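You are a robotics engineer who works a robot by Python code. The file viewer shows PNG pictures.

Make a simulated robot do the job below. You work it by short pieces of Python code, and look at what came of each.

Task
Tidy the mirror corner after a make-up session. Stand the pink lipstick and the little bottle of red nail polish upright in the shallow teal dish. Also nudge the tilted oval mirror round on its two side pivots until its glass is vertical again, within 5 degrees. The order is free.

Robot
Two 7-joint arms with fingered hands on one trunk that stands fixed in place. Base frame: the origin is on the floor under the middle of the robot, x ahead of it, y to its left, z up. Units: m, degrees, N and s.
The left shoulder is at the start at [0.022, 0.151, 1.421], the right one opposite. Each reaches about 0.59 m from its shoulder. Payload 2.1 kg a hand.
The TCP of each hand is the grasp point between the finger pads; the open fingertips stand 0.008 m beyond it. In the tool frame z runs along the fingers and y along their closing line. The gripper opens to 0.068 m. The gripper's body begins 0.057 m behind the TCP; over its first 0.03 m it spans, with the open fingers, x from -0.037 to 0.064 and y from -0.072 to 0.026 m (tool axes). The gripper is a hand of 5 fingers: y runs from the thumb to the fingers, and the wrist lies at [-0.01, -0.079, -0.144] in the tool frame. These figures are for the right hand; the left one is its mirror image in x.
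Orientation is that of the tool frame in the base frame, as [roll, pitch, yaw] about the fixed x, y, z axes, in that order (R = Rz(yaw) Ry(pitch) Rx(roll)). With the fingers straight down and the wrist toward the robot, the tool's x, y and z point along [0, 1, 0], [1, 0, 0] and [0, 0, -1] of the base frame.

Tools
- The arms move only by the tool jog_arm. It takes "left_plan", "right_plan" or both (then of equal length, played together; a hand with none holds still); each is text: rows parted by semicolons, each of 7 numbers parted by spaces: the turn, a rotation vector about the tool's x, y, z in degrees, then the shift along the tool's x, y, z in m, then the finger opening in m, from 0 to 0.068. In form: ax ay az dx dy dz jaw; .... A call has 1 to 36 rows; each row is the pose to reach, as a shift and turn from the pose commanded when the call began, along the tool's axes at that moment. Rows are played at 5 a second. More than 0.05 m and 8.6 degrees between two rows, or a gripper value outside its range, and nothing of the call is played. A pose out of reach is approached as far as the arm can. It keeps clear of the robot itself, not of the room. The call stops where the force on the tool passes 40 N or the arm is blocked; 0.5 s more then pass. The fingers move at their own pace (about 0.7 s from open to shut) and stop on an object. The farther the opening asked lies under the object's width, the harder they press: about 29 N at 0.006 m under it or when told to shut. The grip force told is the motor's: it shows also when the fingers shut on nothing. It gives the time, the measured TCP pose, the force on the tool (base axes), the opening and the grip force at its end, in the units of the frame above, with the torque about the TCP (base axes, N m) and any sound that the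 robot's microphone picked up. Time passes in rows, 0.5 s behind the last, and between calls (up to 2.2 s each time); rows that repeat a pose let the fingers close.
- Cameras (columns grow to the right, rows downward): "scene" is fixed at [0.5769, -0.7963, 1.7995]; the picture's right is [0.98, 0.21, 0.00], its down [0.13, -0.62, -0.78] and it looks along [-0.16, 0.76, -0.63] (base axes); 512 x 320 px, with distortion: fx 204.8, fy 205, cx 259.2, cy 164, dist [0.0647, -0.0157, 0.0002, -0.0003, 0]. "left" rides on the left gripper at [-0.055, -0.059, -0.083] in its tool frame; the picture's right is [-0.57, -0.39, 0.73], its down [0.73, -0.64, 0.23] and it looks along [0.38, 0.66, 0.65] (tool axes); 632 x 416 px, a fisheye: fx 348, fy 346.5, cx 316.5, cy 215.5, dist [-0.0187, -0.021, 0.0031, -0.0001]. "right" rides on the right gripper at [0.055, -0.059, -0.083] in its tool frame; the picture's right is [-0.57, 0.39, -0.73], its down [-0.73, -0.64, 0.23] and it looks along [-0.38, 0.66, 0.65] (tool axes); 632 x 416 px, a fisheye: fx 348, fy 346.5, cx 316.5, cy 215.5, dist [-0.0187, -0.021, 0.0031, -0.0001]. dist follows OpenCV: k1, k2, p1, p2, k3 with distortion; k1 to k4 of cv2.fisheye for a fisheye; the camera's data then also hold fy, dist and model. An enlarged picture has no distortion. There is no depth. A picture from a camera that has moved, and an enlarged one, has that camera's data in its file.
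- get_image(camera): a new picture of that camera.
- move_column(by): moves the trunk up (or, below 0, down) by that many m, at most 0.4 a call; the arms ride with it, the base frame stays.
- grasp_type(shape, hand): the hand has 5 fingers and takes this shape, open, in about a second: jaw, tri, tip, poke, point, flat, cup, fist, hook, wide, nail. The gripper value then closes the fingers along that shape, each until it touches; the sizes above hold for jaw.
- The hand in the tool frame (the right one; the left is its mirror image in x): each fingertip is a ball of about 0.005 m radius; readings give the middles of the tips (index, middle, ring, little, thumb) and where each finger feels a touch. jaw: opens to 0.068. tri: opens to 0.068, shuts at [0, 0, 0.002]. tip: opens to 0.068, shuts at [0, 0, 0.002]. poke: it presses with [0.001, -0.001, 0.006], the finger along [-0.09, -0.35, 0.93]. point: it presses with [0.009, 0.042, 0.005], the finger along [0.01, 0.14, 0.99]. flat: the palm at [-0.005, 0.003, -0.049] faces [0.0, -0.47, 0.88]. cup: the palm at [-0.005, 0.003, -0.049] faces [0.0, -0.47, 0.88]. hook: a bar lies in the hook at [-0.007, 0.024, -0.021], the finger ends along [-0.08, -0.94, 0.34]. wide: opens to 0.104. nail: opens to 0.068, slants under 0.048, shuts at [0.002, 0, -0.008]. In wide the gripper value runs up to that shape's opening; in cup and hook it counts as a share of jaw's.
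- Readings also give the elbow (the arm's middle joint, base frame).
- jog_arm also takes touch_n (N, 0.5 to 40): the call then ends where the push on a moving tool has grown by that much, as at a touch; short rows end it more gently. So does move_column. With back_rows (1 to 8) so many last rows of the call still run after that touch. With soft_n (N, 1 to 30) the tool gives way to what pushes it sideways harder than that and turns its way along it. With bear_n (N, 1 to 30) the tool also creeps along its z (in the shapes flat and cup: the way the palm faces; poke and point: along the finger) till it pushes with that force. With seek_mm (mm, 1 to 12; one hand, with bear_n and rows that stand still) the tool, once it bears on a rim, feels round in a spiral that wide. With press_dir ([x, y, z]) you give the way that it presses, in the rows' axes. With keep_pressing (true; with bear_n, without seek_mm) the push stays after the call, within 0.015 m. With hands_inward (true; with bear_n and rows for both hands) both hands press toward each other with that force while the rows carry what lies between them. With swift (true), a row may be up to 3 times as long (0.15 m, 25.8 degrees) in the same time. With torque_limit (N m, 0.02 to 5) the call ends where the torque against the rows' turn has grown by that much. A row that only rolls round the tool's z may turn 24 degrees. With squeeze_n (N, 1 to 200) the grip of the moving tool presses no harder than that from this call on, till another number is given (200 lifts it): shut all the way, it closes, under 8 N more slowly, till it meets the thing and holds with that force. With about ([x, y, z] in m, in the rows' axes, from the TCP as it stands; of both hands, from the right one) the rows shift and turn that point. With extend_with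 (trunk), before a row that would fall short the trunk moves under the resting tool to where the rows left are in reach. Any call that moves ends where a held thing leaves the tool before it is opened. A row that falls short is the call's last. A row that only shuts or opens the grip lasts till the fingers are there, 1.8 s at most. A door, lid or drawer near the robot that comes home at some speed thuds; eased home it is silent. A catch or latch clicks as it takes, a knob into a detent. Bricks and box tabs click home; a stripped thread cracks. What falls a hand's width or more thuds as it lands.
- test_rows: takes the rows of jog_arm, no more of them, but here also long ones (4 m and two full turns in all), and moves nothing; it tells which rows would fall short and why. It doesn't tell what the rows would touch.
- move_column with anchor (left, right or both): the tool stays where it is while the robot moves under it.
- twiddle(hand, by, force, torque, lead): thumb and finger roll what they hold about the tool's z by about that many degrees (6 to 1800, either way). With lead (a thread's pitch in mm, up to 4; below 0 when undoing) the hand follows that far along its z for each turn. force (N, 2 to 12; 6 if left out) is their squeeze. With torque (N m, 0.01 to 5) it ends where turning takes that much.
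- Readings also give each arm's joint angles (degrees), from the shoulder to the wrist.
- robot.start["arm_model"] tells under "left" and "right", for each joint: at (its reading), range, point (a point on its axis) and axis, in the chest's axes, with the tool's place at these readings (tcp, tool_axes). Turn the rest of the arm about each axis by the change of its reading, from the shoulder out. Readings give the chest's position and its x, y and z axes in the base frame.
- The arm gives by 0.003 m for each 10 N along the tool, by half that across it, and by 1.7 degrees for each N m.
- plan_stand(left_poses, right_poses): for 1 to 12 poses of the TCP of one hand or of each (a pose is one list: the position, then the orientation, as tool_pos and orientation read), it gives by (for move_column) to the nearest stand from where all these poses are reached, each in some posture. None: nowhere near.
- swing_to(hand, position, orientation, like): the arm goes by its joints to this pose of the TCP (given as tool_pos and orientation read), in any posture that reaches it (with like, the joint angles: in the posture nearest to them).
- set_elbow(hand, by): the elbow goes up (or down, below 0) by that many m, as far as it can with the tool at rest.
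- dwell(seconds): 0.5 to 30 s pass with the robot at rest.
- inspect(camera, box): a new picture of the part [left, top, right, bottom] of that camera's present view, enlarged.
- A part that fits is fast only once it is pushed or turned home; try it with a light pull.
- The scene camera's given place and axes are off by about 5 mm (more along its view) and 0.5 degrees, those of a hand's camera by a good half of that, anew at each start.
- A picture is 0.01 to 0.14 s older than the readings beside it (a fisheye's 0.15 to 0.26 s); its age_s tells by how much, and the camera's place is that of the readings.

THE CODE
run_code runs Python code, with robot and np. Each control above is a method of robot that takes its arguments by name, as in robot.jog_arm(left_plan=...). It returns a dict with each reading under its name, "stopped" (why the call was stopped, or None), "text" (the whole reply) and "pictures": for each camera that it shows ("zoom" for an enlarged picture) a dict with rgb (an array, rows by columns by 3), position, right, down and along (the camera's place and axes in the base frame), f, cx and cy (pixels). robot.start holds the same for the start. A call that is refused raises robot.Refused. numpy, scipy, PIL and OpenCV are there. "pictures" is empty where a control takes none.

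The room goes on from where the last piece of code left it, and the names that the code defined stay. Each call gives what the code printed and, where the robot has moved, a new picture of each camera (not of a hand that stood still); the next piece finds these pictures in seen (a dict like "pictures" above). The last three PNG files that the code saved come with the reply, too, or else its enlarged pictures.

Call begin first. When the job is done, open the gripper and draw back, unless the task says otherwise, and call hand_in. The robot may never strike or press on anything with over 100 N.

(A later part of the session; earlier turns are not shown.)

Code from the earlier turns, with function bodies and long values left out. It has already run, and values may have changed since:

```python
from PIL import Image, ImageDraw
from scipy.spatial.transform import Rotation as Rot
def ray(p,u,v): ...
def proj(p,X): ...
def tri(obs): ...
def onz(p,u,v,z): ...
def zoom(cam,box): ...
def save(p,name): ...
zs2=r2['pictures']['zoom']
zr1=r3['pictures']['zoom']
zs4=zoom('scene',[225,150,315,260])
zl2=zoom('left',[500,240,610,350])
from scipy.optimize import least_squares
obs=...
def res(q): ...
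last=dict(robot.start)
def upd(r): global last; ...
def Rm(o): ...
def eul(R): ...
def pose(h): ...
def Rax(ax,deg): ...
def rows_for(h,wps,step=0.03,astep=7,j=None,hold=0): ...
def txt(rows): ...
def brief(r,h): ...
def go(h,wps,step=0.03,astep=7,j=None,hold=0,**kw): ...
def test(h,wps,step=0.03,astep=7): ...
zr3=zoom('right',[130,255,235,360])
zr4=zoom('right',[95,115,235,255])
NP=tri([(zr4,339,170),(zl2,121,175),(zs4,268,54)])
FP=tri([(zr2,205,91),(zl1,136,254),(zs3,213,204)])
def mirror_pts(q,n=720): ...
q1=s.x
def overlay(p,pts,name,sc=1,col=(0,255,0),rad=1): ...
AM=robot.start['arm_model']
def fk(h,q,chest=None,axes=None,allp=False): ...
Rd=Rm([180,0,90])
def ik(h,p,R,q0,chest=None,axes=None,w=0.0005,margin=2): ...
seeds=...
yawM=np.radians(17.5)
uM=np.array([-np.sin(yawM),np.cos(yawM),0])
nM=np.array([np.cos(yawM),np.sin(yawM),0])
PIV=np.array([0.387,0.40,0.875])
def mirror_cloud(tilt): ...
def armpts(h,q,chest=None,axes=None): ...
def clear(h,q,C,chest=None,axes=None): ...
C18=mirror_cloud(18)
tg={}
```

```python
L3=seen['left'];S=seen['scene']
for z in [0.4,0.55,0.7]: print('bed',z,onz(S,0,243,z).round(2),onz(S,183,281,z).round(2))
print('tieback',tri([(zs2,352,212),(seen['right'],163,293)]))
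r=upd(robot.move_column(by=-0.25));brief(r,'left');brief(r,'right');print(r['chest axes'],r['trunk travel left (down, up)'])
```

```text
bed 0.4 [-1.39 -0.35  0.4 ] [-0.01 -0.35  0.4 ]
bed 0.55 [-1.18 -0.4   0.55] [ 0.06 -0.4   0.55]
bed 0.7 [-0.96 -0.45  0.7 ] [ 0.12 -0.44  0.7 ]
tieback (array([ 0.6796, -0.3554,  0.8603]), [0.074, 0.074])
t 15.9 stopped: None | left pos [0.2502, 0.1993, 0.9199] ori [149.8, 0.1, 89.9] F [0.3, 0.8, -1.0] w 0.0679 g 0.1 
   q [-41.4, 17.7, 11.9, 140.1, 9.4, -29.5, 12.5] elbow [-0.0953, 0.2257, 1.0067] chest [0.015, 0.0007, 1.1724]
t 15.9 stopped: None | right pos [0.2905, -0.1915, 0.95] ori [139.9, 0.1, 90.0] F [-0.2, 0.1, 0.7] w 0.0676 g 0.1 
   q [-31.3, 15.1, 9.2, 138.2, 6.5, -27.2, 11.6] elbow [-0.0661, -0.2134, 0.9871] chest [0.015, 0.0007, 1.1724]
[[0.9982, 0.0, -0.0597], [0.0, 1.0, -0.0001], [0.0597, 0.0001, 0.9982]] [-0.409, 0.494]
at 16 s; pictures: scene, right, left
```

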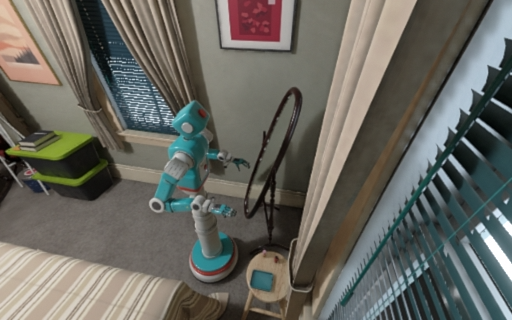

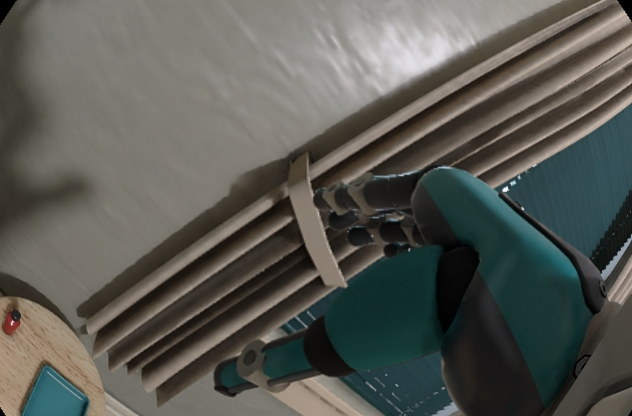

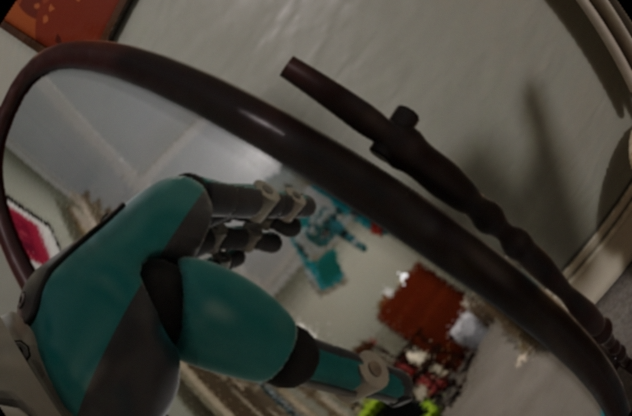

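```python
L4=seen['left'];R4=seen['right']
print('post top',tri([(zr4,339,170),(zl2,121,175),(zs4,268,54),(L3,494,220),(L4,289,67)]))
print('pivot end',tri([(zr4,343,285),(L3,553,246),(L4,409,110)]))
obs.append((L3,[(100,215),(122,166),(160,144),(210,142),(280,165),(350,200),(420,240),(500,290),(570,340),(620,385)]))
obs.append((L4,[(12,240),(-2,160),(15,100),(45,64),(90,55),(160,76),(240,118),(320,167),(400,217),(480,273),(560,333),(610,385)]))
s=least_squares(res,q1,diff_step=1e-3)
q2=s.x;print(q2,np.degrees(q2[3:5]),res(q2))
P=mirror_pts(q2,200)
overlay(L3,P,'a.png');overlay(L4,P,'b.png')
```

```text
post top (array([0.457 , 0.1684, 0.9821]), [0.0035, 0.0049, 0.0082, 0.0017, 0.0038])
pivot end (array([0.4626, 0.1395, 0.8777]), [0.002, 0.0022, 0.0023])
[0.3655 0.3959 0.8075 0.2864 0.3056 0.191  0.5844 2.8033] [16.4105 17.5072] [0.0068 0.0031 0.0036 0.0048 0.0016 0.0044 0.0049 0.0079 0.0053 0.0037
 0.0051 0.0017 0.0009 0.004  0.0076 0.0117 0.0067 0.0015 0.0059 0.0046
 0.0109 0.0054 0.0056 0.0031 0.0015 0.0003 0.0004 0.0013 0.0007 0.001
 0.0025 0.0018 0.003  0.0071 0.003  0.0071 0.0114 0.0088 0.0034 0.0017
 0.0012 0.0032 0.0026 0.0048 0.0013 0.002  0.0011 0.001  0.0099 0.0037
 0.004  0.0024 0.0005 0.0029 0.0064 0.0042 0.0074 0.0029 0.0033 0.0006
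 0.0039 0.0044 0.0014 0.0026 0.0051 0.0025 0.0011 0.005  0.006  0.0055
 0.002  0.0011 0.0023 0.0006 0.0008 0.0044 0.0075]
at 16 s; pictures: a.png, b.png
```

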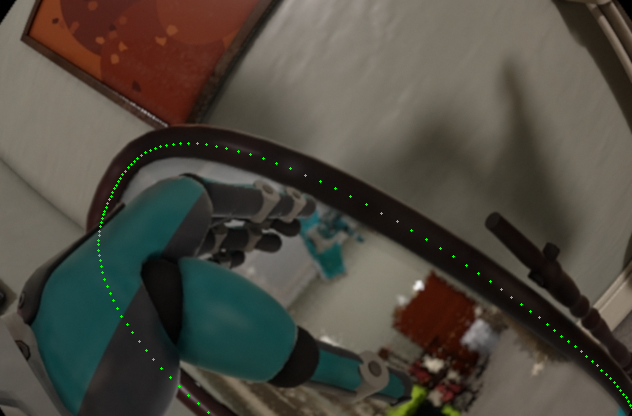

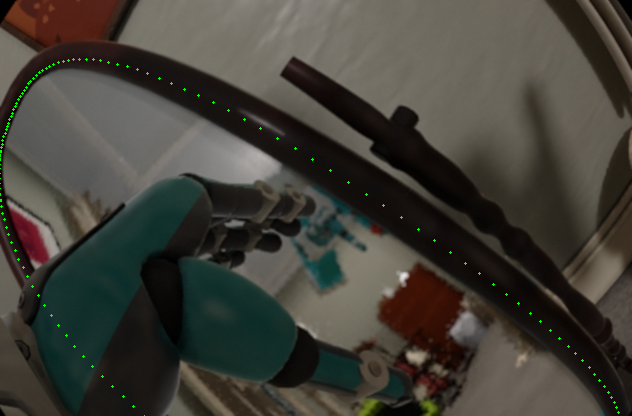

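```python
r=upd(robot.move_column(by=-0.15,touch_n=8));brief(r,'left');brief(r,'right');print(r['chest axes'],r['trunk travel left (down, up)'])
```

```text
t 25.8 stopped: None | left pos [0.2501, 0.1993, 0.7691] ori [149.9, 0.1, 89.9] F [0.0, 0.4, 0.5] w 0.0679 g 0.0 
   q [-42.6, 16.3, 13.3, 142.0, 10.6, -26.2, 10.9] elbow [-0.0952, 0.2216, 0.866] chest [0.0309, 0.0003, 1.0227]
t 25.8 stopped: None | right pos [0.2897, -0.1909, 0.7995] ori [139.9, 0.1, 90.0] F [0.7, -1.7, 0.6] w 0.0676 g 0.0 
   q [-32.0, 13.7, 10.4, 140.5, 7.7, -24.9, 9.8] elbow [-0.066, -0.2079, 0.8407] chest [0.0309, 0.0003, 1.0227]
[[0.9916, 0.0, -0.1296], [0.0, 1.0, -0.0001], [0.1296, 0.0001, 0.9916]] [-0.259, 0.644]
at 26 s; pictures: scene, right, left
```

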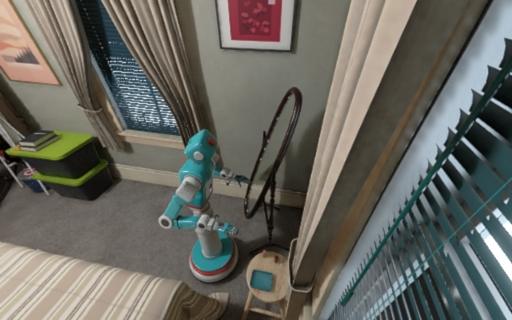

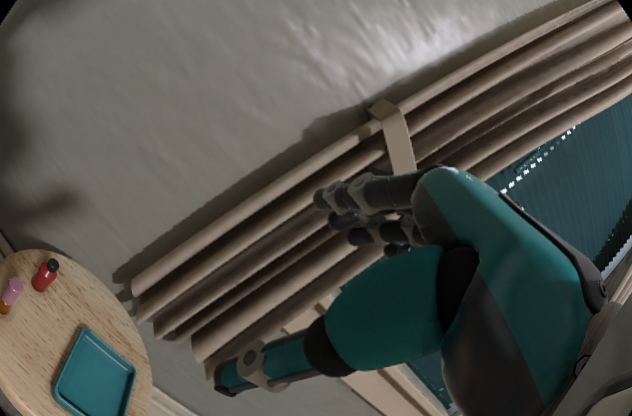

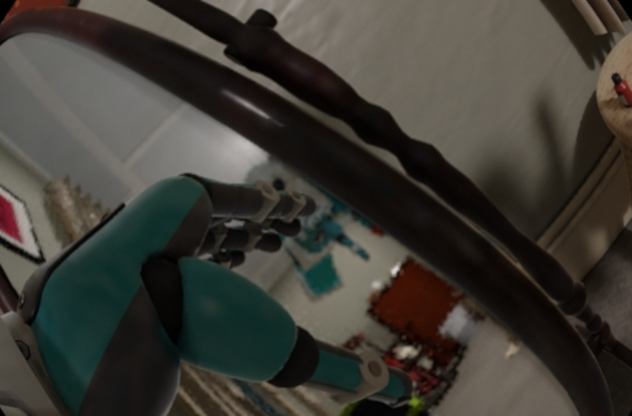

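```python
L5=seen['left'];R5=seen['right']
Rpush=Rax([0,0,1],17.5)@Rax([0,1,0],-58)@Rd
test('left',[([0.27,0.19,0.71],Rpush)])
r=go('left',[([0.27,0.19,0.71],Rpush)],j=0.0,squeeze_n=8)
print(r['left_fingertips'])
r=upd(robot.move_column(by=-0.1,touch_n=8));brief(r,'left');brief(r,'right');print(r['chest axes'],r['trunk travel left (down, up)'])
```

```text
every row is in reach
left fingertips at the last pose, as now bent (base frame): [[0.292, 0.194, 0.742], [0.29, 0.204, 0.742], [0.284, 0.214, 0.744], [0.27, 0.22, 0.749], [0.251, 0.185, 0.677]]
t 29.0 stopped: None | left pos [0.27, 0.1916, 0.7118] ori [122.4, -0.1, 107.7] F [-0.2, -0.2, 0.6] w 0.0053 g 0.0 
   q [-27.7, 16.2, -14.8, 102.6, -119.9, -46.9, 131.7] elbow [-0.0527, 0.2044, 0.8341] chest [0.0301, -0.0003, 1.0207]
    ["left joints allow a turn about the tool's z of: [270.0, -50.0]"]
[[-0.0044, 0.0057, 0.0035], [0.0076, 0.0067, 0.0024], [0.0183, 0.0077, -0.0003], [0.0274, 0.0071, -0.0079], [0.0001, -0.011, 0.0017]]
t 35.7 stopped: None | left pos [0.27, 0.1916, 0.6119] ori [121.9, 0.0, 107.7] F [-0.2, 0.1, -0.4] w 0.0 g 8.0 
   q [-20.8, 29.3, -29.6, 102.6, -107.3, -62.9, 126.7] elbow [-0.0244, 0.2487, 0.7387] chest [0.0454, -0.0006, 0.9234]
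t 35.7 stopped: None | right pos [0.2898, -0.1898, 0.7003] ori [139.9, 0.1, 89.9] F [0.2, 0.4, -0.8] w 0.0676 g 0.1 
   q [-33.5, 13.3, 11.6, 143.3, 7.7, -22.4, 10.2] elbow [-0.0701, -0.2049, 0.7513] chest [0.0454, -0.0006, 0.9234]
[[0.9804, 0.0, -0.1971], [0.0, 1.0, -0.0001], [0.1971, 0.0001, 0.9804]] [-0.159, 0.744]
at 36 s; pictures: scene, right, left
```

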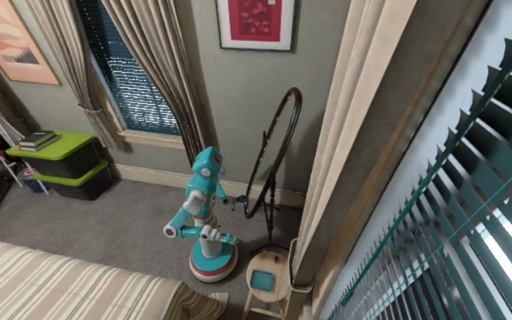

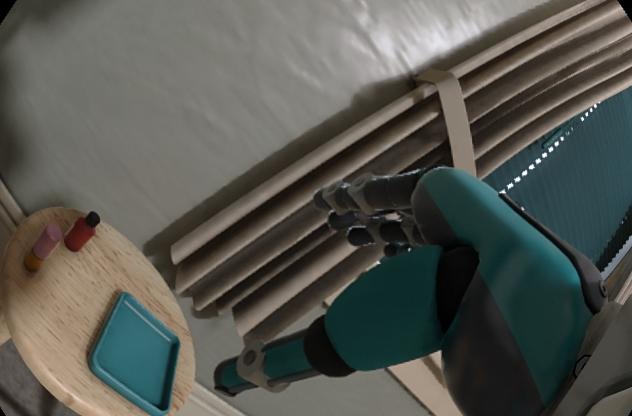

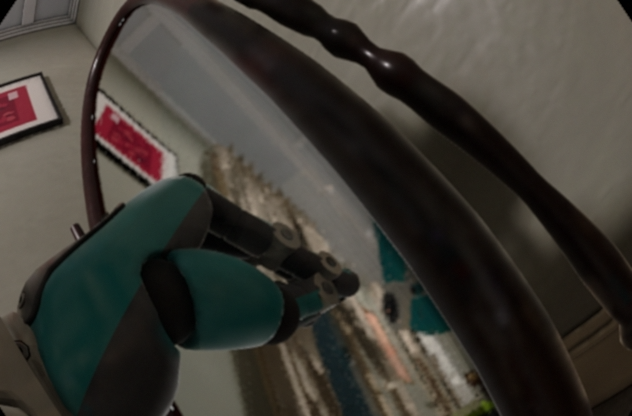

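```python
L6=seen['left'];R6=seen['right']
obs.append((L5,[(30,20),(100,35),(180,72),(260,122),(340,178),(420,236),(500,298),(560,355),(590,405)]))
obs.append((L6,[(200,12),(260,58),(320,108),(380,168),(440,233),(490,300),(525,365),(97,70),(88,130),(92,190)]))
s=least_squares(res,q2,diff_step=1e-3)
q3=s.x;print(q3,np.degrees(q3[3:5]),res(q3)[-19:])
P=mirror_pts(q3,400)
overlay(L5,P,'a.png');overlay(L6,P,'b.png')
near=P[(P[:,1]<0.3)&(P[:,2]<0.9)&(P[:,2]>0.45)]
print(near[::4])
```

```text
[0.3658 0.3945 0.8121 0.2919 0.3052 0.1896 0.5805 2.8113] [16.7243 17.4893] [0.0059 0.001  0.0023 0.0004 0.0028 0.004  0.0034 0.0031 0.0076 0.0017
 0.0008 0.0019 0.0015 0.0023 0.0016 0.0017 0.0065 0.0073 0.0078]
[[0.4454 0.2208 0.8954]
 [0.4349 0.2173 0.8602]
 [0.4243 0.2141 0.8252]
 [0.4138 0.2109 0.7903]
 [0.4032 0.2079 0.7553]
 [0.3924 0.205  0.72  ]
 [0.3815 0.2024 0.6842]
 [0.3702 0.2002 0.6481]
 [0.3587 0.1985 0.6116]
 [0.347  0.1975 0.575 ]
 [0.335  0.1974 0.5385]
 [0.3229 0.1983 0.5026]
 [0.3108 0.2004 0.4678]]
at 36 s; pictures: a.png, b.png
```

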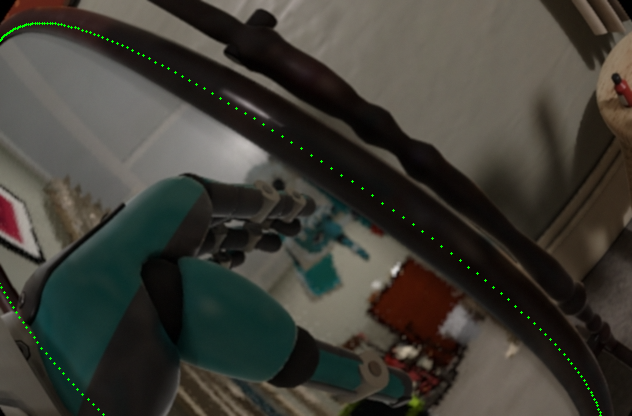

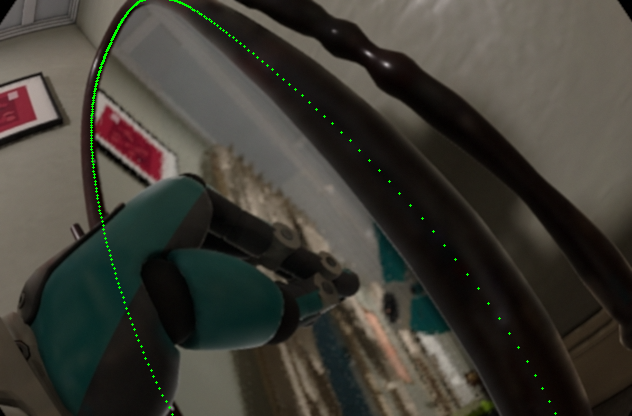

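```python
yawM=np.radians(17.3);uM=np.array([-np.sin(yawM),np.cos(yawM),0]);nM=np.array([np.cos(yawM),np.sin(yawM),0])
t0m=17.5;nrm=np.cos(np.radians(t0m))*nM-np.sin(np.radians(t0m))*np.array([0,0,1.])
Ctube=np.array([0.347,0.1975,0.575]);AX=np.array([0.4399,0.219,0.877])
T0=Ctube-0.028*nrm-0.004*uM
def arc(T,deg): return AX+Rax(uM,-deg)@(T-AX)
print(T0,arc(T0,17.5))
test('left',[(T0-0.03*nrm,Rpush)]+[(arc(T0,d),Rpush) for d in np.linspace(0,20,6)])
r=go('left',[(T0-0.03*nrm,Rpush)],step=0.015,hold=2)
r=go('left',[(T0+0.006*nrm,Rpush)],step=0.003,touch_n=2.5)
```

```text
[0.3227 0.1857 0.5834] [0.4124 0.2137 0.5604]
every row is in reach
left fingertips at the last pose, as now bent (base frame): [[0.427, 0.214, 0.555], [0.427, 0.225, 0.558], [0.42, 0.234, 0.559], [0.412, 0.243, 0.565], [0.426, 0.219, 0.558]]
t 36.8 stopped: None | left pos [0.2946, 0.1775, 0.591] ori [122.3, -0.1, 107.3] F [0.7, 0.0, -0.4] w 0.0 g 8.3 
   q [-12.7, 24.4, -31.8, 93.3, -108.0, -61.3, 127.8] elbow [0.0014, 0.2301, 0.7245] chest [0.0456, -0.0007, 0.9234]
    ["left joints allow a turn about the tool's z of: [80.0, -90.0]"]
t 39.4 stopped: stopped in row 10 (left hand): the force on the tool changed by as much as was asked; the commanded pose now lies on the row's line, as far along as the tool got | left pos [0.3148, 0.1819, 0.5849] ori [122.3, -0.1, 107.3] F [-0.2, 0.0, 0.7] w 0.0 g 8.0 
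   q [-7.9, 23.7, -31.5, 88.6, -106.9, -59.3, 129.2] elbow [0.0183, 0.2272, 0.7179] chest [0.0457, -0.0007, 0.9234]
    ["left joints allow a turn about the tool's z of: [80.0, -80.0]", "stopped in row 10 (left hand): the force on the tool changed by as much as was asked; the commanded pose now lies on the row's line, as far along as the tool got"]
at 39 s; pictures: scene, left
```

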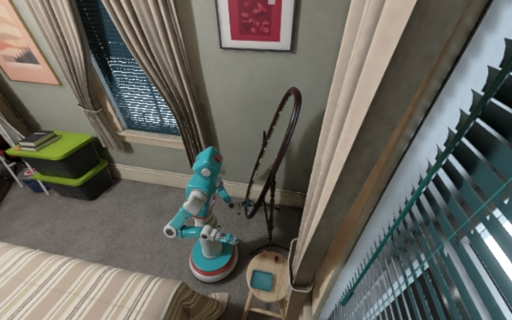

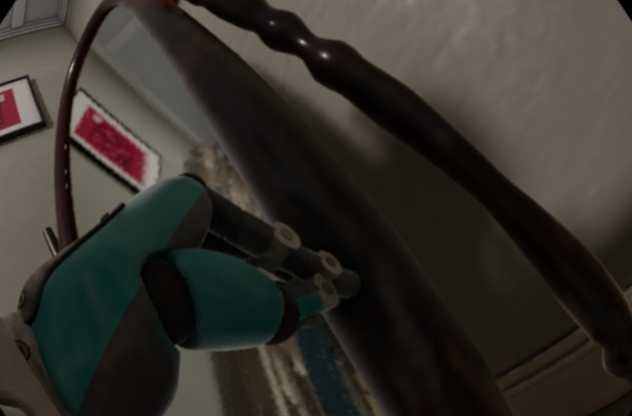

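```python
Tc=pose('left')[0]
r=go('left',[(arc(Tc,d),Rpush) for d in np.linspace(0.5,5,10)],step=0.004,touch_n=12,hold=2)
print(r['text'])
```

```text
t 44.0 stopped: None | left pos [0.3413, 0.1904, 0.576] ori [121.8, -0.1, 107.5] F [-1.5, -1.5, 0.7] w 0.0 g 8.4 
   q [-1.3, 22.7, -31.9, 80.3, -107.1, -58.1, 133.1] elbow [0.039, 0.2239, 0.7134] chest [0.0455, -0.0008, 0.9234]
    ["left joints allow a turn about the tool's z of: [310.0, -90.0]"]
t: 44.0
left_tool_pos: [0.3413, 0.1904, 0.576]
left_orientation: [121.8, -0.1, 107.5]
left_ft_force: [-1.5, -1.5, 0.7]
left_mean force: [-2.49, -0.29, -0.04]
left_wrist_torque: [0.0, 0.0, 0.01]
left_width: 0.0
left_grip_force: 8.4
left_shape: jaw
left_fingertips: [[-0.0036, -0.0018, 0.0013], [0.0067, 0.0008, 0.0015], [0.0182, 0.0003, 0.0006], [0.029, 0.0031, -0.0074], [0.0018, 0.0013, 0.0009]]
left_joint angles: [-1.3, 22.7, -31.9, 80.3, -107.1, -58.1, 133.1]
left_elbow: [0.039, 0.2239, 0.7134]
right_tool_pos: [0.2899, -0.1899, 0.7003]
right_orientation: [139.9, 0.1, 90.0]
right_ft_force: [-0.1, -0.7, 0.0]
right_mean force: [-0.4, -0.05, -0.09]
right_wrist_torque: [0.02, 0.0, 0.03]
right_width: 0.0676
right_grip_force: 0.0
right_shape: jaw
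right_fingertips: [[0.004, 0.0376, 0.0014], [-0.0067, 0.0384, 0.003], [-0.0182, 0.0393, 0.0003], [-0.0278, 0.0378, -0.0129], [0.0, -0.0384, 0.0007]]
right_joint angles: [-33.5, 13.3, 11.6, 143.3, 7.7, -22.4, 10.2]
right_elbow: [-0.0694, -0.207, 0.7516]
left joints allow a turn about the tool's z of: [310.0, -90.0]
trunk travel left (down, up): [-0.162, 0.742]
chest position: [0.0455, -0.0008, 0.9234]
chest axes: [[0.9804, 0.0, -0.1972], [0.0, 1.0, 0.0001], [0.1972, -0.0001, 0.9804]]
at 44 s; pictures: scene, left
```

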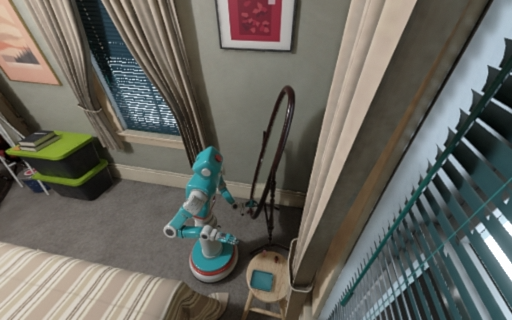

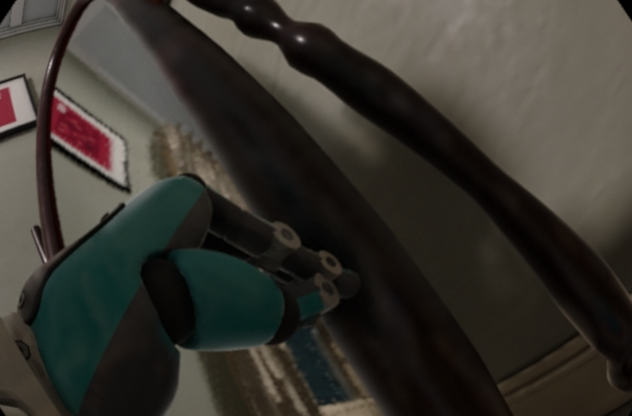

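```python
r=go('left',[(arc(Tc,d),Rpush) for d in np.linspace(5.5,15,20)],step=0.004,touch_n=12,hold=2)
print(r.get('left_mean force'),r['left_fingertips'])
zs5=zoom('scene',[225,75,325,175]);zs6=zoom('scene',[225,150,325,260])
def mir_at(tilt,n=200,q=None):
    q=q3 if q is None else q
    P=mirror_pts(q,n)
    return AX+(P-AX)@Rax(uM,-(np.degrees(q[4])-tilt)).T
for z,nm in [(zs5,'a.png'),(zs6,'b.png')]:
    im=overlay(z,mir_at(2.5,150),None,2);d=ImageDraw.Draw(im)
    for u,v in proj(z,mir_at(0,150)): d.ellipse([2*u,2*v,2*u+2,2*v+2],fill=(255,255,0))
    im.save(nm)
```

```text
t 50.6 stopped: None | left pos [0.3909, 0.206, 0.5608] ori [121.8, -0.1, 107.5] F [-2.0, -1.0, -1.0] w 0.0 g 7.7 
   q [12.6, 20.1, -34.0, 61.5, -108.4, -55.9, 142.1] elbow [0.0887, 0.2122, 0.7107] chest [0.0457, -0.001, 0.9234]
    ["left joints allow a turn about the tool's z of: [310.0, -180.0]"]
[-3.2, -1.89, 0.91] [[-0.0036, -0.0018, 0.0013], [0.0072, 0.0004, 0.0015], [0.0182, 0.0003, 0.0006], [0.029, 0.0031, -0.0074], [0.0018, 0.0013, 0.0009]]
at 51 s; pictures: scene, left, a.png, b.png
```

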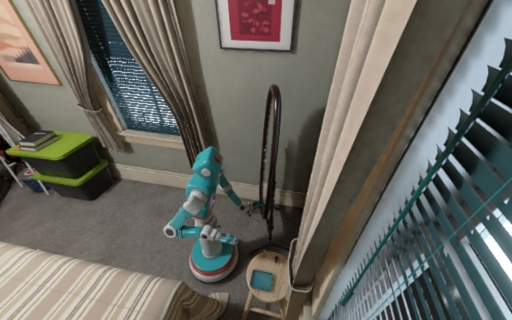

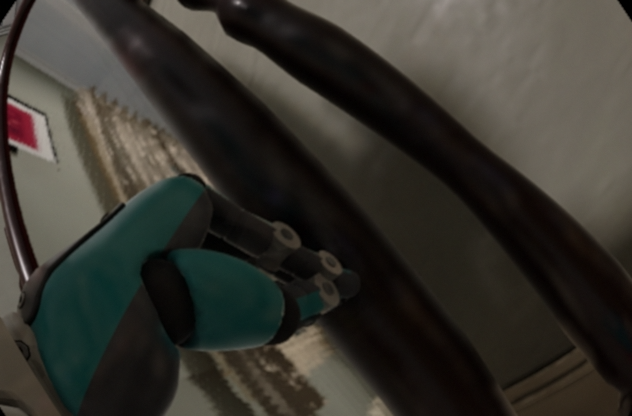

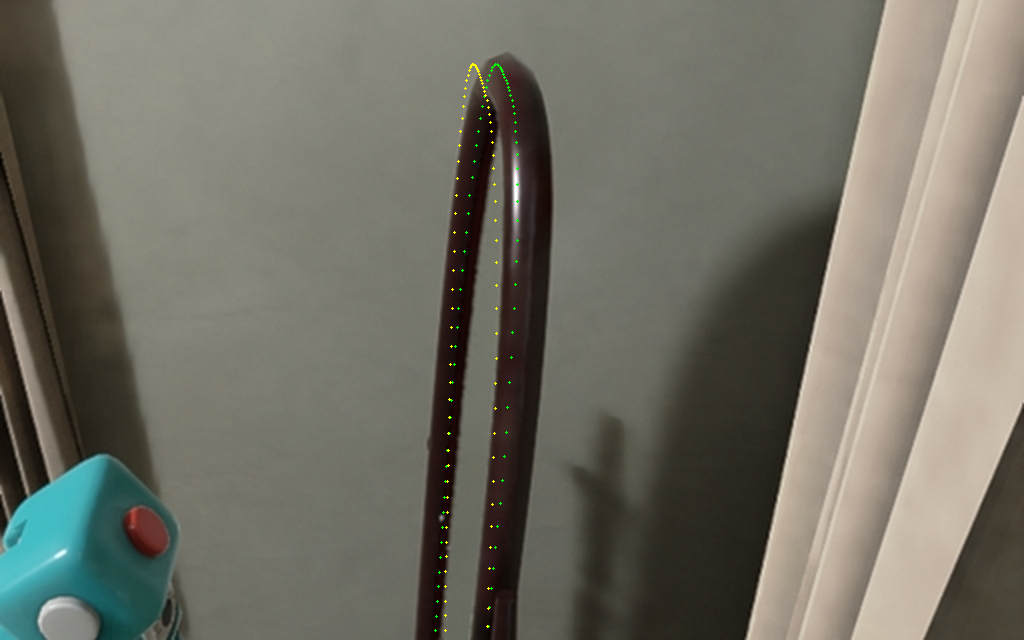

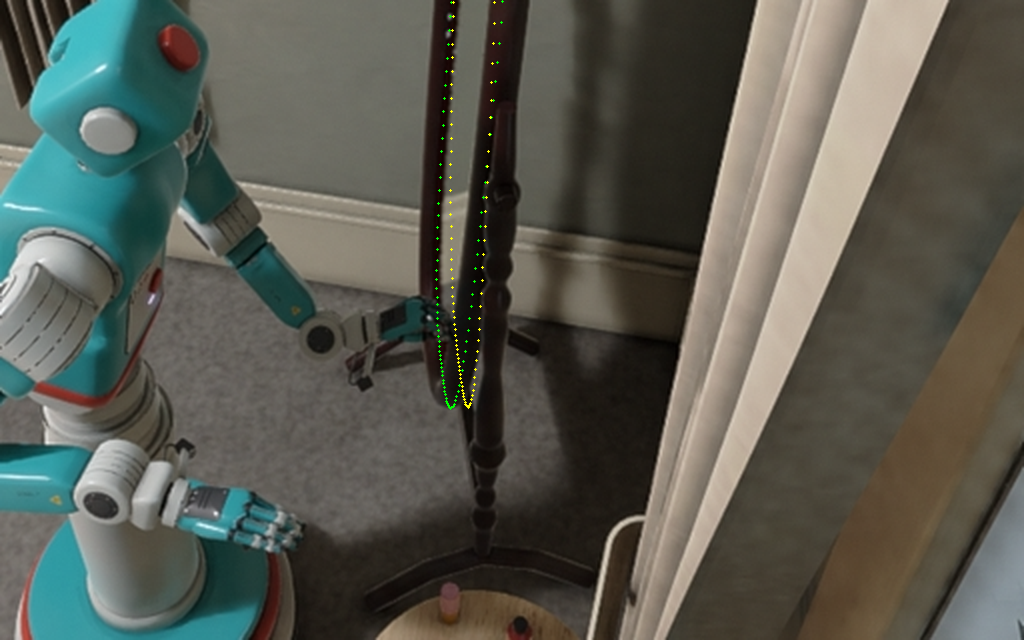

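```python
r=go('left',[(arc(Tc,d),Rpush) for d in np.linspace(15.5,18.2,6)],step=0.004,touch_n=12,hold=2)
print(r.get('left_mean force'))
p,_=pose('left')
r=go('left',[(p-0.02*nM,Rpush),(p-0.11*nM+[0,0,0.04],Rpush)],step=0.012)
zs5=zoom('scene',[225,75,325,175]);zs6=zoom('scene',[225,150,325,260])
for z,nm in [(zs5,'a.png'),(zs6,'b.png')]:
    im=overlay(z,mir_at(0,150),None,2);d=ImageDraw.Draw(im)
    for tl in (5,-5):
        for u,v in proj(z,mir_at(tl,150)): d.ellipse([2*u,2*v,2*u+2,2*v+2],fill=(255,255,0))
    im.save(nm)
overlay(robot.get_image(camera='left')['pictures']['left'],mir_at(0,300),'c.png')
```

```text
t 54.5 stopped: None | left pos [0.4085, 0.2104, 0.5574] ori [121.8, 0.4, 107.5] F [-1.9, -2.0, 1.4] w 0.0 g 8.1 
   q [17.7, 18.7, -35.1, 54.4, -109.1, -55.3, 145.9] elbow [0.1097, 0.2074, 0.7102] chest [0.0459, -0.001, 0.9234]
    ["left joints allow a turn about the tool's z of: [310.0, -310.0]"]
    ['left_touch: [-, [0.0088, 0.0122, -0.0001], -, -, -]']
[-2.43, -0.62, -0.28]
t 57.0 stopped: None | left pos [0.3022, 0.1775, 0.6003] ori [122.6, -0.2, 107.4] F [-0.4, -0.3, 0.3] w 0.0 g 7.5 
   q [-12.0, 25.5, -31.7, 96.3, -104.8, -60.1, 124.4] elbow [0.0034, 0.236, 0.723] chest [0.0455, -0.0007, 0.9234]
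    ["left joints allow a turn about the tool's z of: [70.0, -80.0]"]
at 57 s; pictures: scene, left, a.png, b.png, c.png
```

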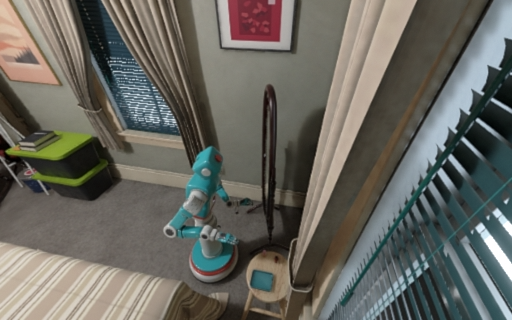

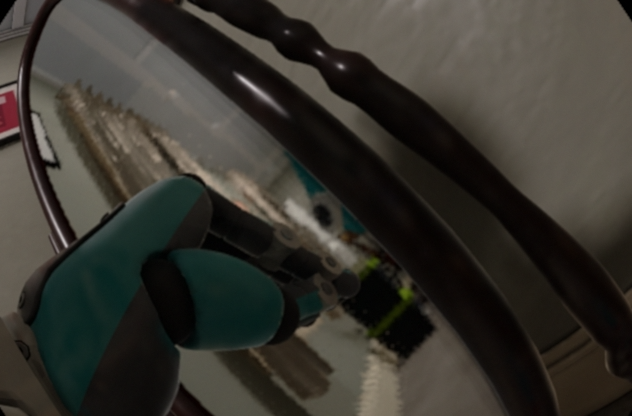

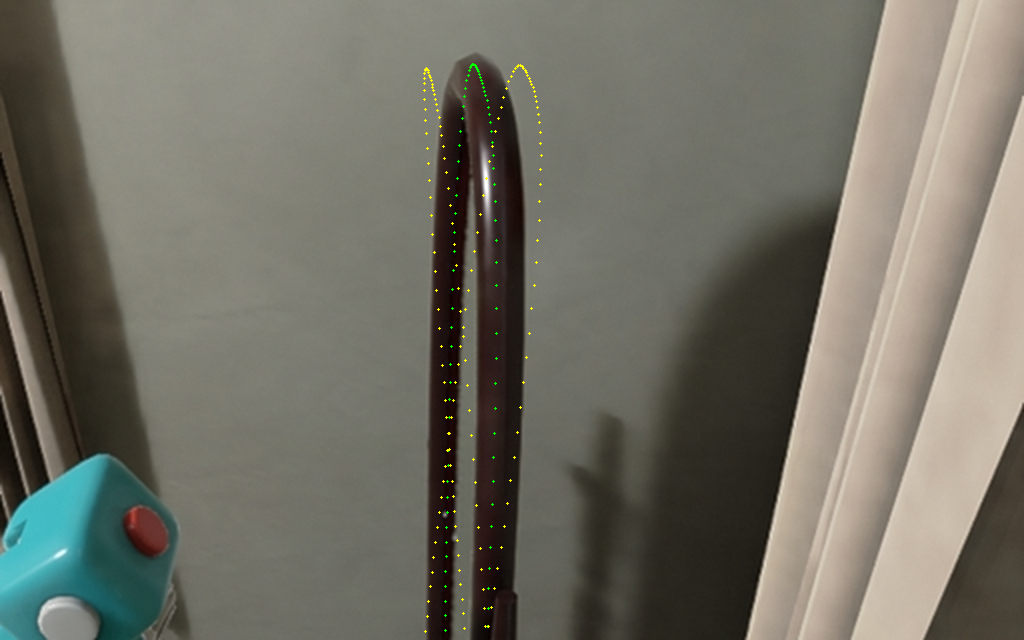

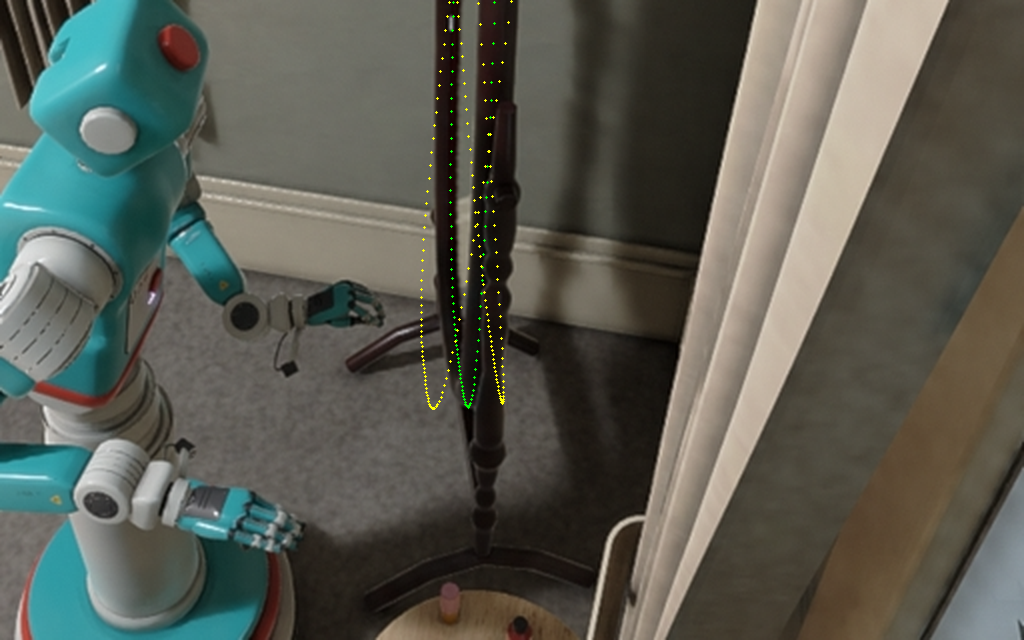

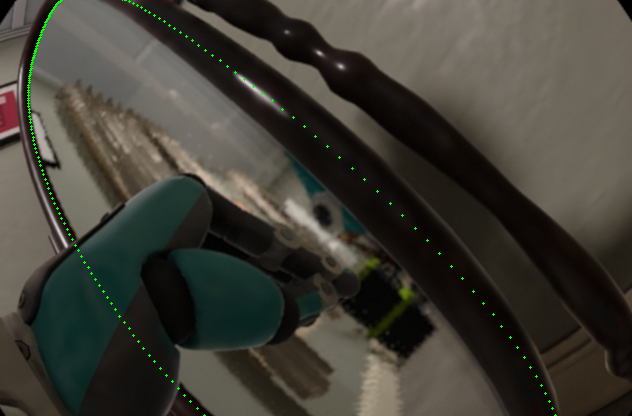

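```python
zr5=zoom('right',[10,195,120,290]);zr6=zoom('right',[70,280,206,416]);zs7=zoom('scene',[240,242,295,297])
```

```text
at 57 s; pictures: 134_zoom.png, 135_zoom.png, 136_zoom.png
```

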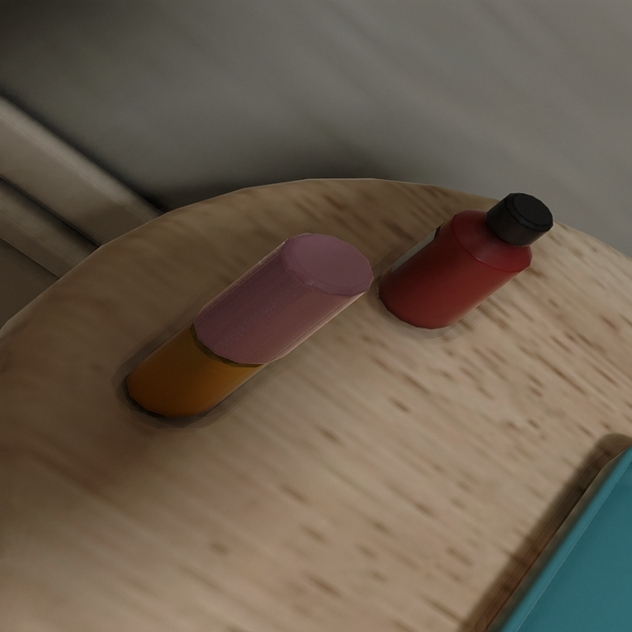

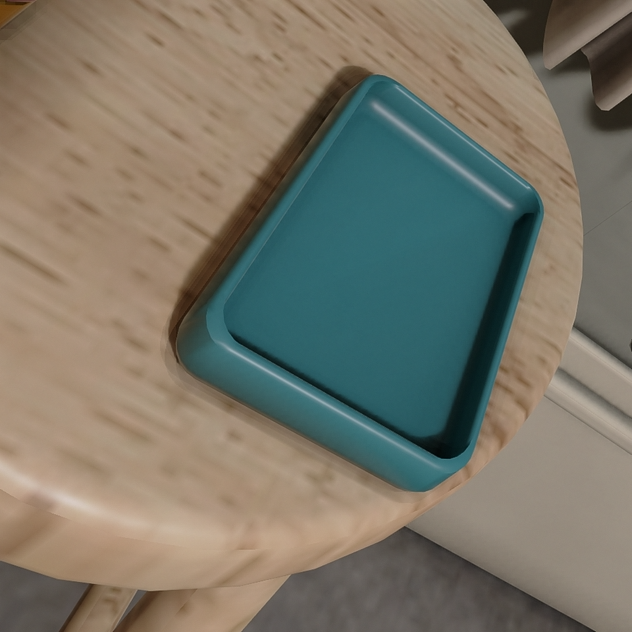

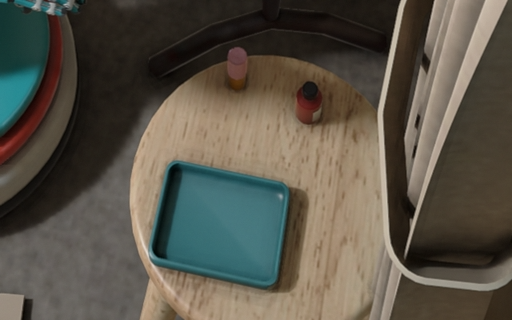

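```python
print('lip top',tri([(zr5,327,264),(zs7,237,54),(zr3,253,169),(zr1,251,248)]))
print('lip top (hand only)',tri([(zr5,327,264),(zr3,253,169),(zr1,251,248)]))
print('pol top',tri([(zr5,528,211),(zs7,310,87),(zr3,389,152),(zr1,352,186)]))
print('pol top (hand only)',tri([(zr5,528,211),(zr3,389,152),(zr1,352,186)]))
for a,b,c in [((216,333),(173,163),(211,357)),((378,78),(288,186),(400,285)),((540,202),(273,285),(437,412)),((459,465),(152,259),(250,494))]:
    print('dish',tri([(zr6,*a),(zs7,*b),(zr3,*c)]))
def onvert(p,u,v,xy):
    o,d=ray(p,u,v);t=np.dot(np.array(xy)-o[:2],d[:2])/np.dot(d[:2],d[:2]);return o+t*d
lt=tri([(zr5,327,264),(zr3,253,169),(zr1,251,248)])[0];pt=tri([(zr5,528,211),(zr3,389,152),(zr1,352,186)])[0]
print('lip base',onvert(zr5,168,388,lt[:2]),'joint',onvert(zr5,237,336,lt[:2]))
print('pol base',onvert(zr5,417,298,pt[:2]),'shoulder',onvert(zr5,490,243,pt[:2]),'cap base',onvert(zr5,512,226,pt[:2]))
print('lip d',np.linalg.norm(onz(zr5,283,252,lt[2])-onz(zr5,372,277,lt[2])),np.linalg.norm(onz(zr5,312,234,lt[2])-onz(zr5,341,294,lt[2])))
print('cap d',np.linalg.norm(onz(zr5,504,201,pt[2])-onz(zr5,552,222,pt[2])))
print('body d',np.linalg.norm(onz(zr5,451,224,pt[2]-0.018)-onz(zr5,531,260,pt[2]-0.018)))
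```

```text
lip top (array([ 0.4627, -0.1059,  0.5   ]), [0.0032, 0.0037, 0.0039, 0.0023])
lip top (hand only) (array([ 0.46  , -0.105 ,  0.5057]), [0.0009, 0.0022, 0.003])
pol top (array([ 0.5458, -0.1225,  0.4956]), [0.0037, 0.0045, 0.0049, 0.0019])
pol top (hand only) (array([ 0.5425, -0.1212,  0.5016]), [0.0006, 0.0027, 0.0032])
dish (array([ 0.4165, -0.2158,  0.4545]), [0.0026, 0.0019, 0.004])
dish (array([ 0.5384, -0.2129,  0.457 ]), [0.0028, 0.0035, 0.0045])
dish (array([ 0.5398, -0.3063,  0.4565]), [0.0039, 0.0049, 0.0062])
dish (array([ 0.4183, -0.3088,  0.4548]), [0.0034, 0.0037, 0.0056])
lip base [ 0.4599 -0.104   0.4474] joint [ 0.4599 -0.1044  0.4723]
pol base [ 0.5425 -0.1209  0.4482] shoulder [ 0.5425 -0.1213  0.4826] cap base [ 0.5425 -0.1213  0.493 ]
lip d 0.020313761550928722 0.019749468401012254
cap d 0.01717418397038891
body d 0.027968250605044636
at 57 s; pictures: none, as the robot has not moved
```

```python
print('curtain',tri([(R5,133,287),(R6,173,252),(R4,85,325)]),tri([(R5,197,358),(R6,243,338),(R4,147,388)]))
r=upd(robot.grasp_type(shape='tri',hand='right'));print(r['right_fingertips'],r['right_width'])
Rh=Rax([0,1,0],-10)@Rd
test('right',[([0.40,-0.15,0.62],Rh)])
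r=go('right',[([0.40,-0.15,0.62],Rh)],step=0.02,astep=5)
p,_=pose('left')
r=go('left',[(p+[-0.01,0.02,0.05],Rpush)],step=0.02)
```

```text
curtain (array([ 0.6546, -0.2363,  0.4913]), [0.0037, 0.0004, 0.0037]) (array([ 0.6407, -0.4088,  0.4767]), [0.003, 0.0082, 0.0055])
[[0.0057, 0.0381, 0.0021], [-0.005, 0.0393, 0.003], [-0.0171, -0.0049, -0.0354], [-0.0242, -0.0063, -0.0356], [0.0, -0.0384, 0.0007]] 0.0645
every row is in reach
right fingertips at the last pose, as now bent (base frame): [[0.438, -0.144, 0.625], [0.439, -0.156, 0.624], [0.389, -0.167, 0.654], [0.388, -0.174, 0.655], [0.362, -0.15, 0.613]]
t 60.0 stopped: None | right pos [0.3986, -0.1507, 0.6209] ori [169.8, 0.0, 89.8] F [0.4, 1.0, -0.2] w 0.0645 g 0.0 
   q [13.7, 12.3, -7.5, 108.9, 3.5, -62.8, 12.6] elbow [0.0984, -0.192, 0.7073] chest [0.0472, 0.0006, 0.923]
    ["right joints allow a turn about the tool's z of: [50.0, -200.0]"]
t 60.9 stopped: None | left pos [0.2923, 0.1973, 0.6504] ori [122.2, -0.1, 107.6] F [-0.4, 0.6, 0.1] w 0.0 g 8.2 
   q [-22.4, 31.8, -23.6, 115.3, -98.6, -56.1, 116.0] elbow [-0.0233, 0.2574, 0.7465] chest [0.047, 0.0008, 0.9228]
    ["left joints allow a turn about the tool's z of: [110.0, -90.0]"]
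at 61 s; pictures: scene, right, left
```

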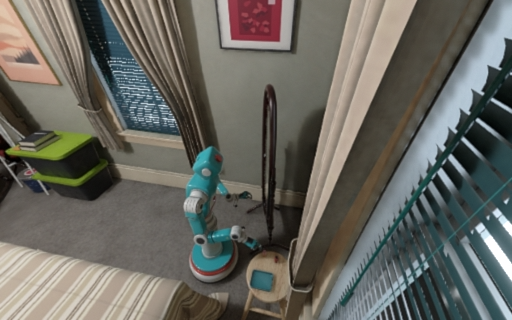

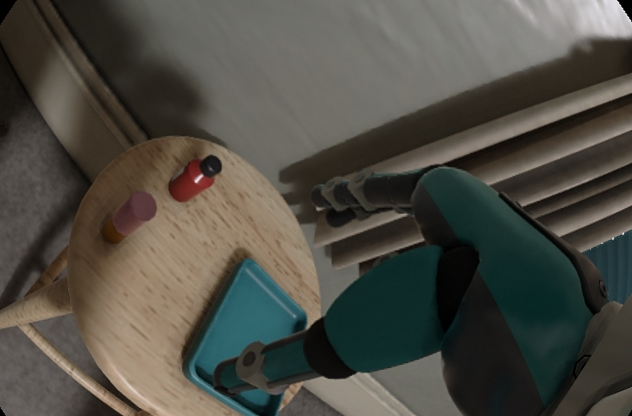

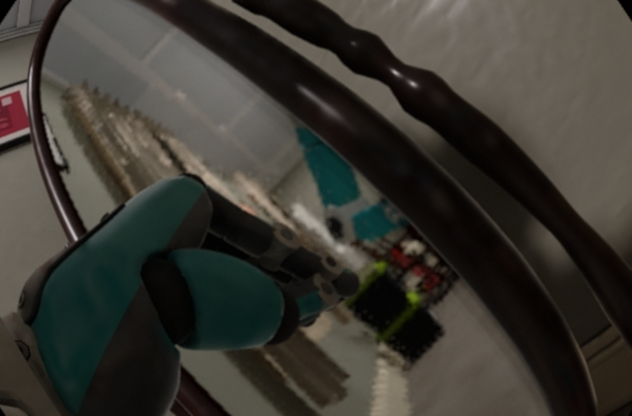

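```python
zr7=zoom('right',[95,135,235,275])
r=upd(robot.move_column(by=-0.155,anchor='right'));brief(r,'left');brief(r,'right');print(r['chest axes'],r['trunk travel left (down, up)'])
print(fk('right',r['right_joint angles'],allp=True))
```

```text
t 63.8 stopped: None | left pos [0.2929, 0.1995, 0.4951] ori [122.0, -0.1, 107.5] F [-0.6, 0.3, 0.4] w 0.0 g 8.2 
   q [-21.6, 32.8, -23.5, 117.9, -103.7, -59.5, 119.6] elbow [-0.0131, 0.2616, 0.6077] chest [0.078, 0.0004, 0.7687]
t 63.8 stopped: None | right pos [0.3997, -0.1507, 0.6212] ori [169.6, 0.0, 89.8] F [0.2, 0.0, -0.6] w 0.0645 g 0.2 
   q [41.7, 14.2, -3.8, 137.6, 11.8, -110.6, 14.0] elbow [0.1993, -0.2031, 0.5763] chest [0.078, 0.0004, 0.7687]
[[0.9423, -0.0001, -0.3348], [0.0, 1.0, -0.0003], [0.3348, 0.0003, 0.9423]] [-0.007, 0.897]
(array([ 0.3949, -0.1508,  0.6251]), array([[ 0.0034,  0.983 ,  0.1835],
       [ 1.    , -0.0035,  0.0001],
       [ 0.0008,  0.1835, -0.983 ]]), array([[ 0.0915, -0.0914,  0.7641],
       [ 0.0915, -0.1506,  0.7641],
       [ 0.1157, -0.1667,  0.7054],
       [ 0.1957, -0.2027,  0.5776],
       [ 0.2422, -0.1911,  0.6277],
       [ 0.2908, -0.1604,  0.7521],
       [ 0.3313, -0.1605,  0.715 ]]))
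at 64 s; pictures: scene, left, 142_zoom.png
```

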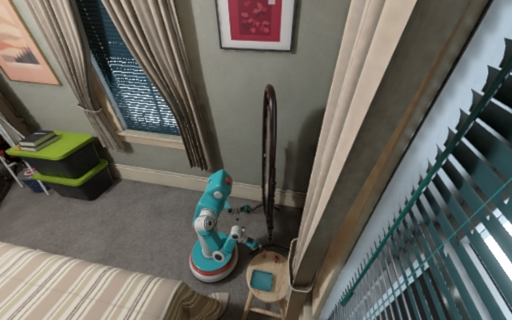

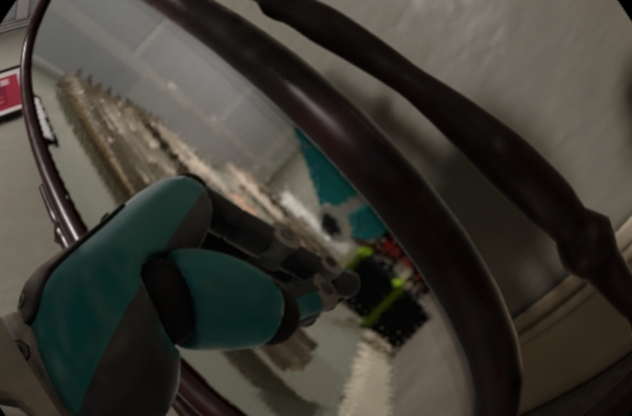

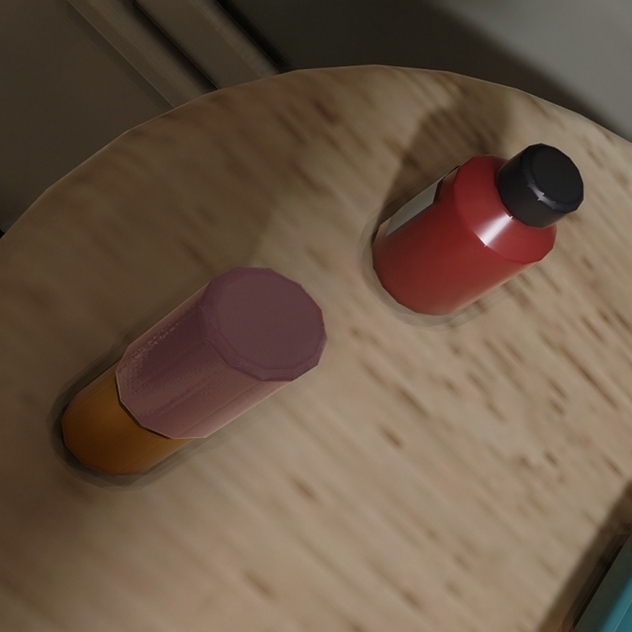

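```python
print('lip top',tri([(zr5,327,264),(zr7,268,322),(zr3,253,169),(zr1,251,248)]),tri([(zr5,327,264),(zr7,268,322)]))
print('pol top',tri([(zr5,528,211),(zr7,554,178),(zr3,389,152),(zr1,352,186)]),tri([(zr5,528,211),(zr7,554,178)]))
test('right',[([0.46,-0.105,0.56],Rd),([0.46,-0.105,0.48],Rd)])
test('right',[([0.543,-0.121,0.56],Rd),([0.543,-0.121,0.465],Rd)])
test('right',[([0.51,-0.25,0.56],Rax([0,0,1],-15)@Rd),([0.51,-0.25,0.465],None)])
test('right',[([0.45,-0.275,0.56],Rax([0,0,1],-15)@Rd),([0.45,-0.275,0.475],None)])
```

```text
lip top (array([ 0.4598, -0.105 ,  0.5043]), [0.0012, 0.0017, 0.0019, 0.0033]) (array([ 0.4538, -0.1046,  0.5102]), [0.0003, 0.0003])
pol top (array([ 0.5427, -0.1212,  0.5   ]), [0.0011, 0.0015, 0.0026, 0.0034]) (array([ 0.5336, -0.1206,  0.5067]), [0.0005, 0.0005])
every row is in reach
right fingertips at the last pose, as now bent (base frame): [[0.497, -0.098, 0.477], [0.498, -0.11, 0.476], [0.454, -0.122, 0.515], [0.453, -0.129, 0.519], [0.42, -0.105, 0.478]]
every row is in reach
right fingertips at the last pose, as now bent (base frame): [[0.58, -0.114, 0.461], [0.581, -0.126, 0.46], [0.537, -0.137, 0.499], [0.536, -0.144, 0.503], [0.503, -0.12, 0.463]]
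every row is in reach
right fingertips at the last pose, as now bent (base frame): [[0.547, -0.253, 0.461], [0.545, -0.265, 0.46], [0.5, -0.265, 0.499], [0.497, -0.271, 0.503], [0.471, -0.239, 0.463]]
every row is in reach
right fingertips at the last pose, as now bent (base frame): [[0.488, -0.278, 0.471], [0.485, -0.29, 0.47], [0.44, -0.29, 0.51], [0.438, -0.296, 0.514], [0.412, -0.265, 0.473]]
at 64 s; pictures: scene
```

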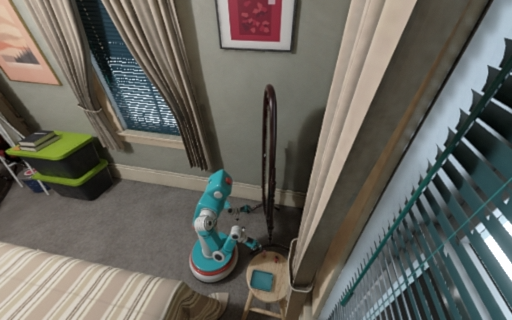

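```python
r=go('right',[([0.458,-0.105,0.58],Rd),([0.458,-0.105,0.535],Rd)],step=0.015,astep=4,hold=2)
g=robot.get_image(camera='right')['pictures']['right']
print(proj(g,[[0.458,-0.105,0.505],[0.54,-0.121,0.5]]))
zr8=zoom('right',[150,150,350,350])
```

```text
t 66.0 stopped: None | right pos [0.4562, -0.1048, 0.5331] ori [-179.4, -0.1, 90.0] F [0.0, -0.8, -1.2] w 0.0645 g 0.1 
   q [47.6, 13.7, -21.6, 105.0, 9.5, -91.7, 24.0] elbow [0.2147, -0.1939, 0.5841] chest [0.0782, 0.0003, 0.7668]
    ["right joints allow a turn about the tool's z of: [120.0, -120.0]"]
[[250.3083 287.1204]
 [337.9915 194.7654]]
at 66 s; pictures: scene, right, 152_zoom.png
```

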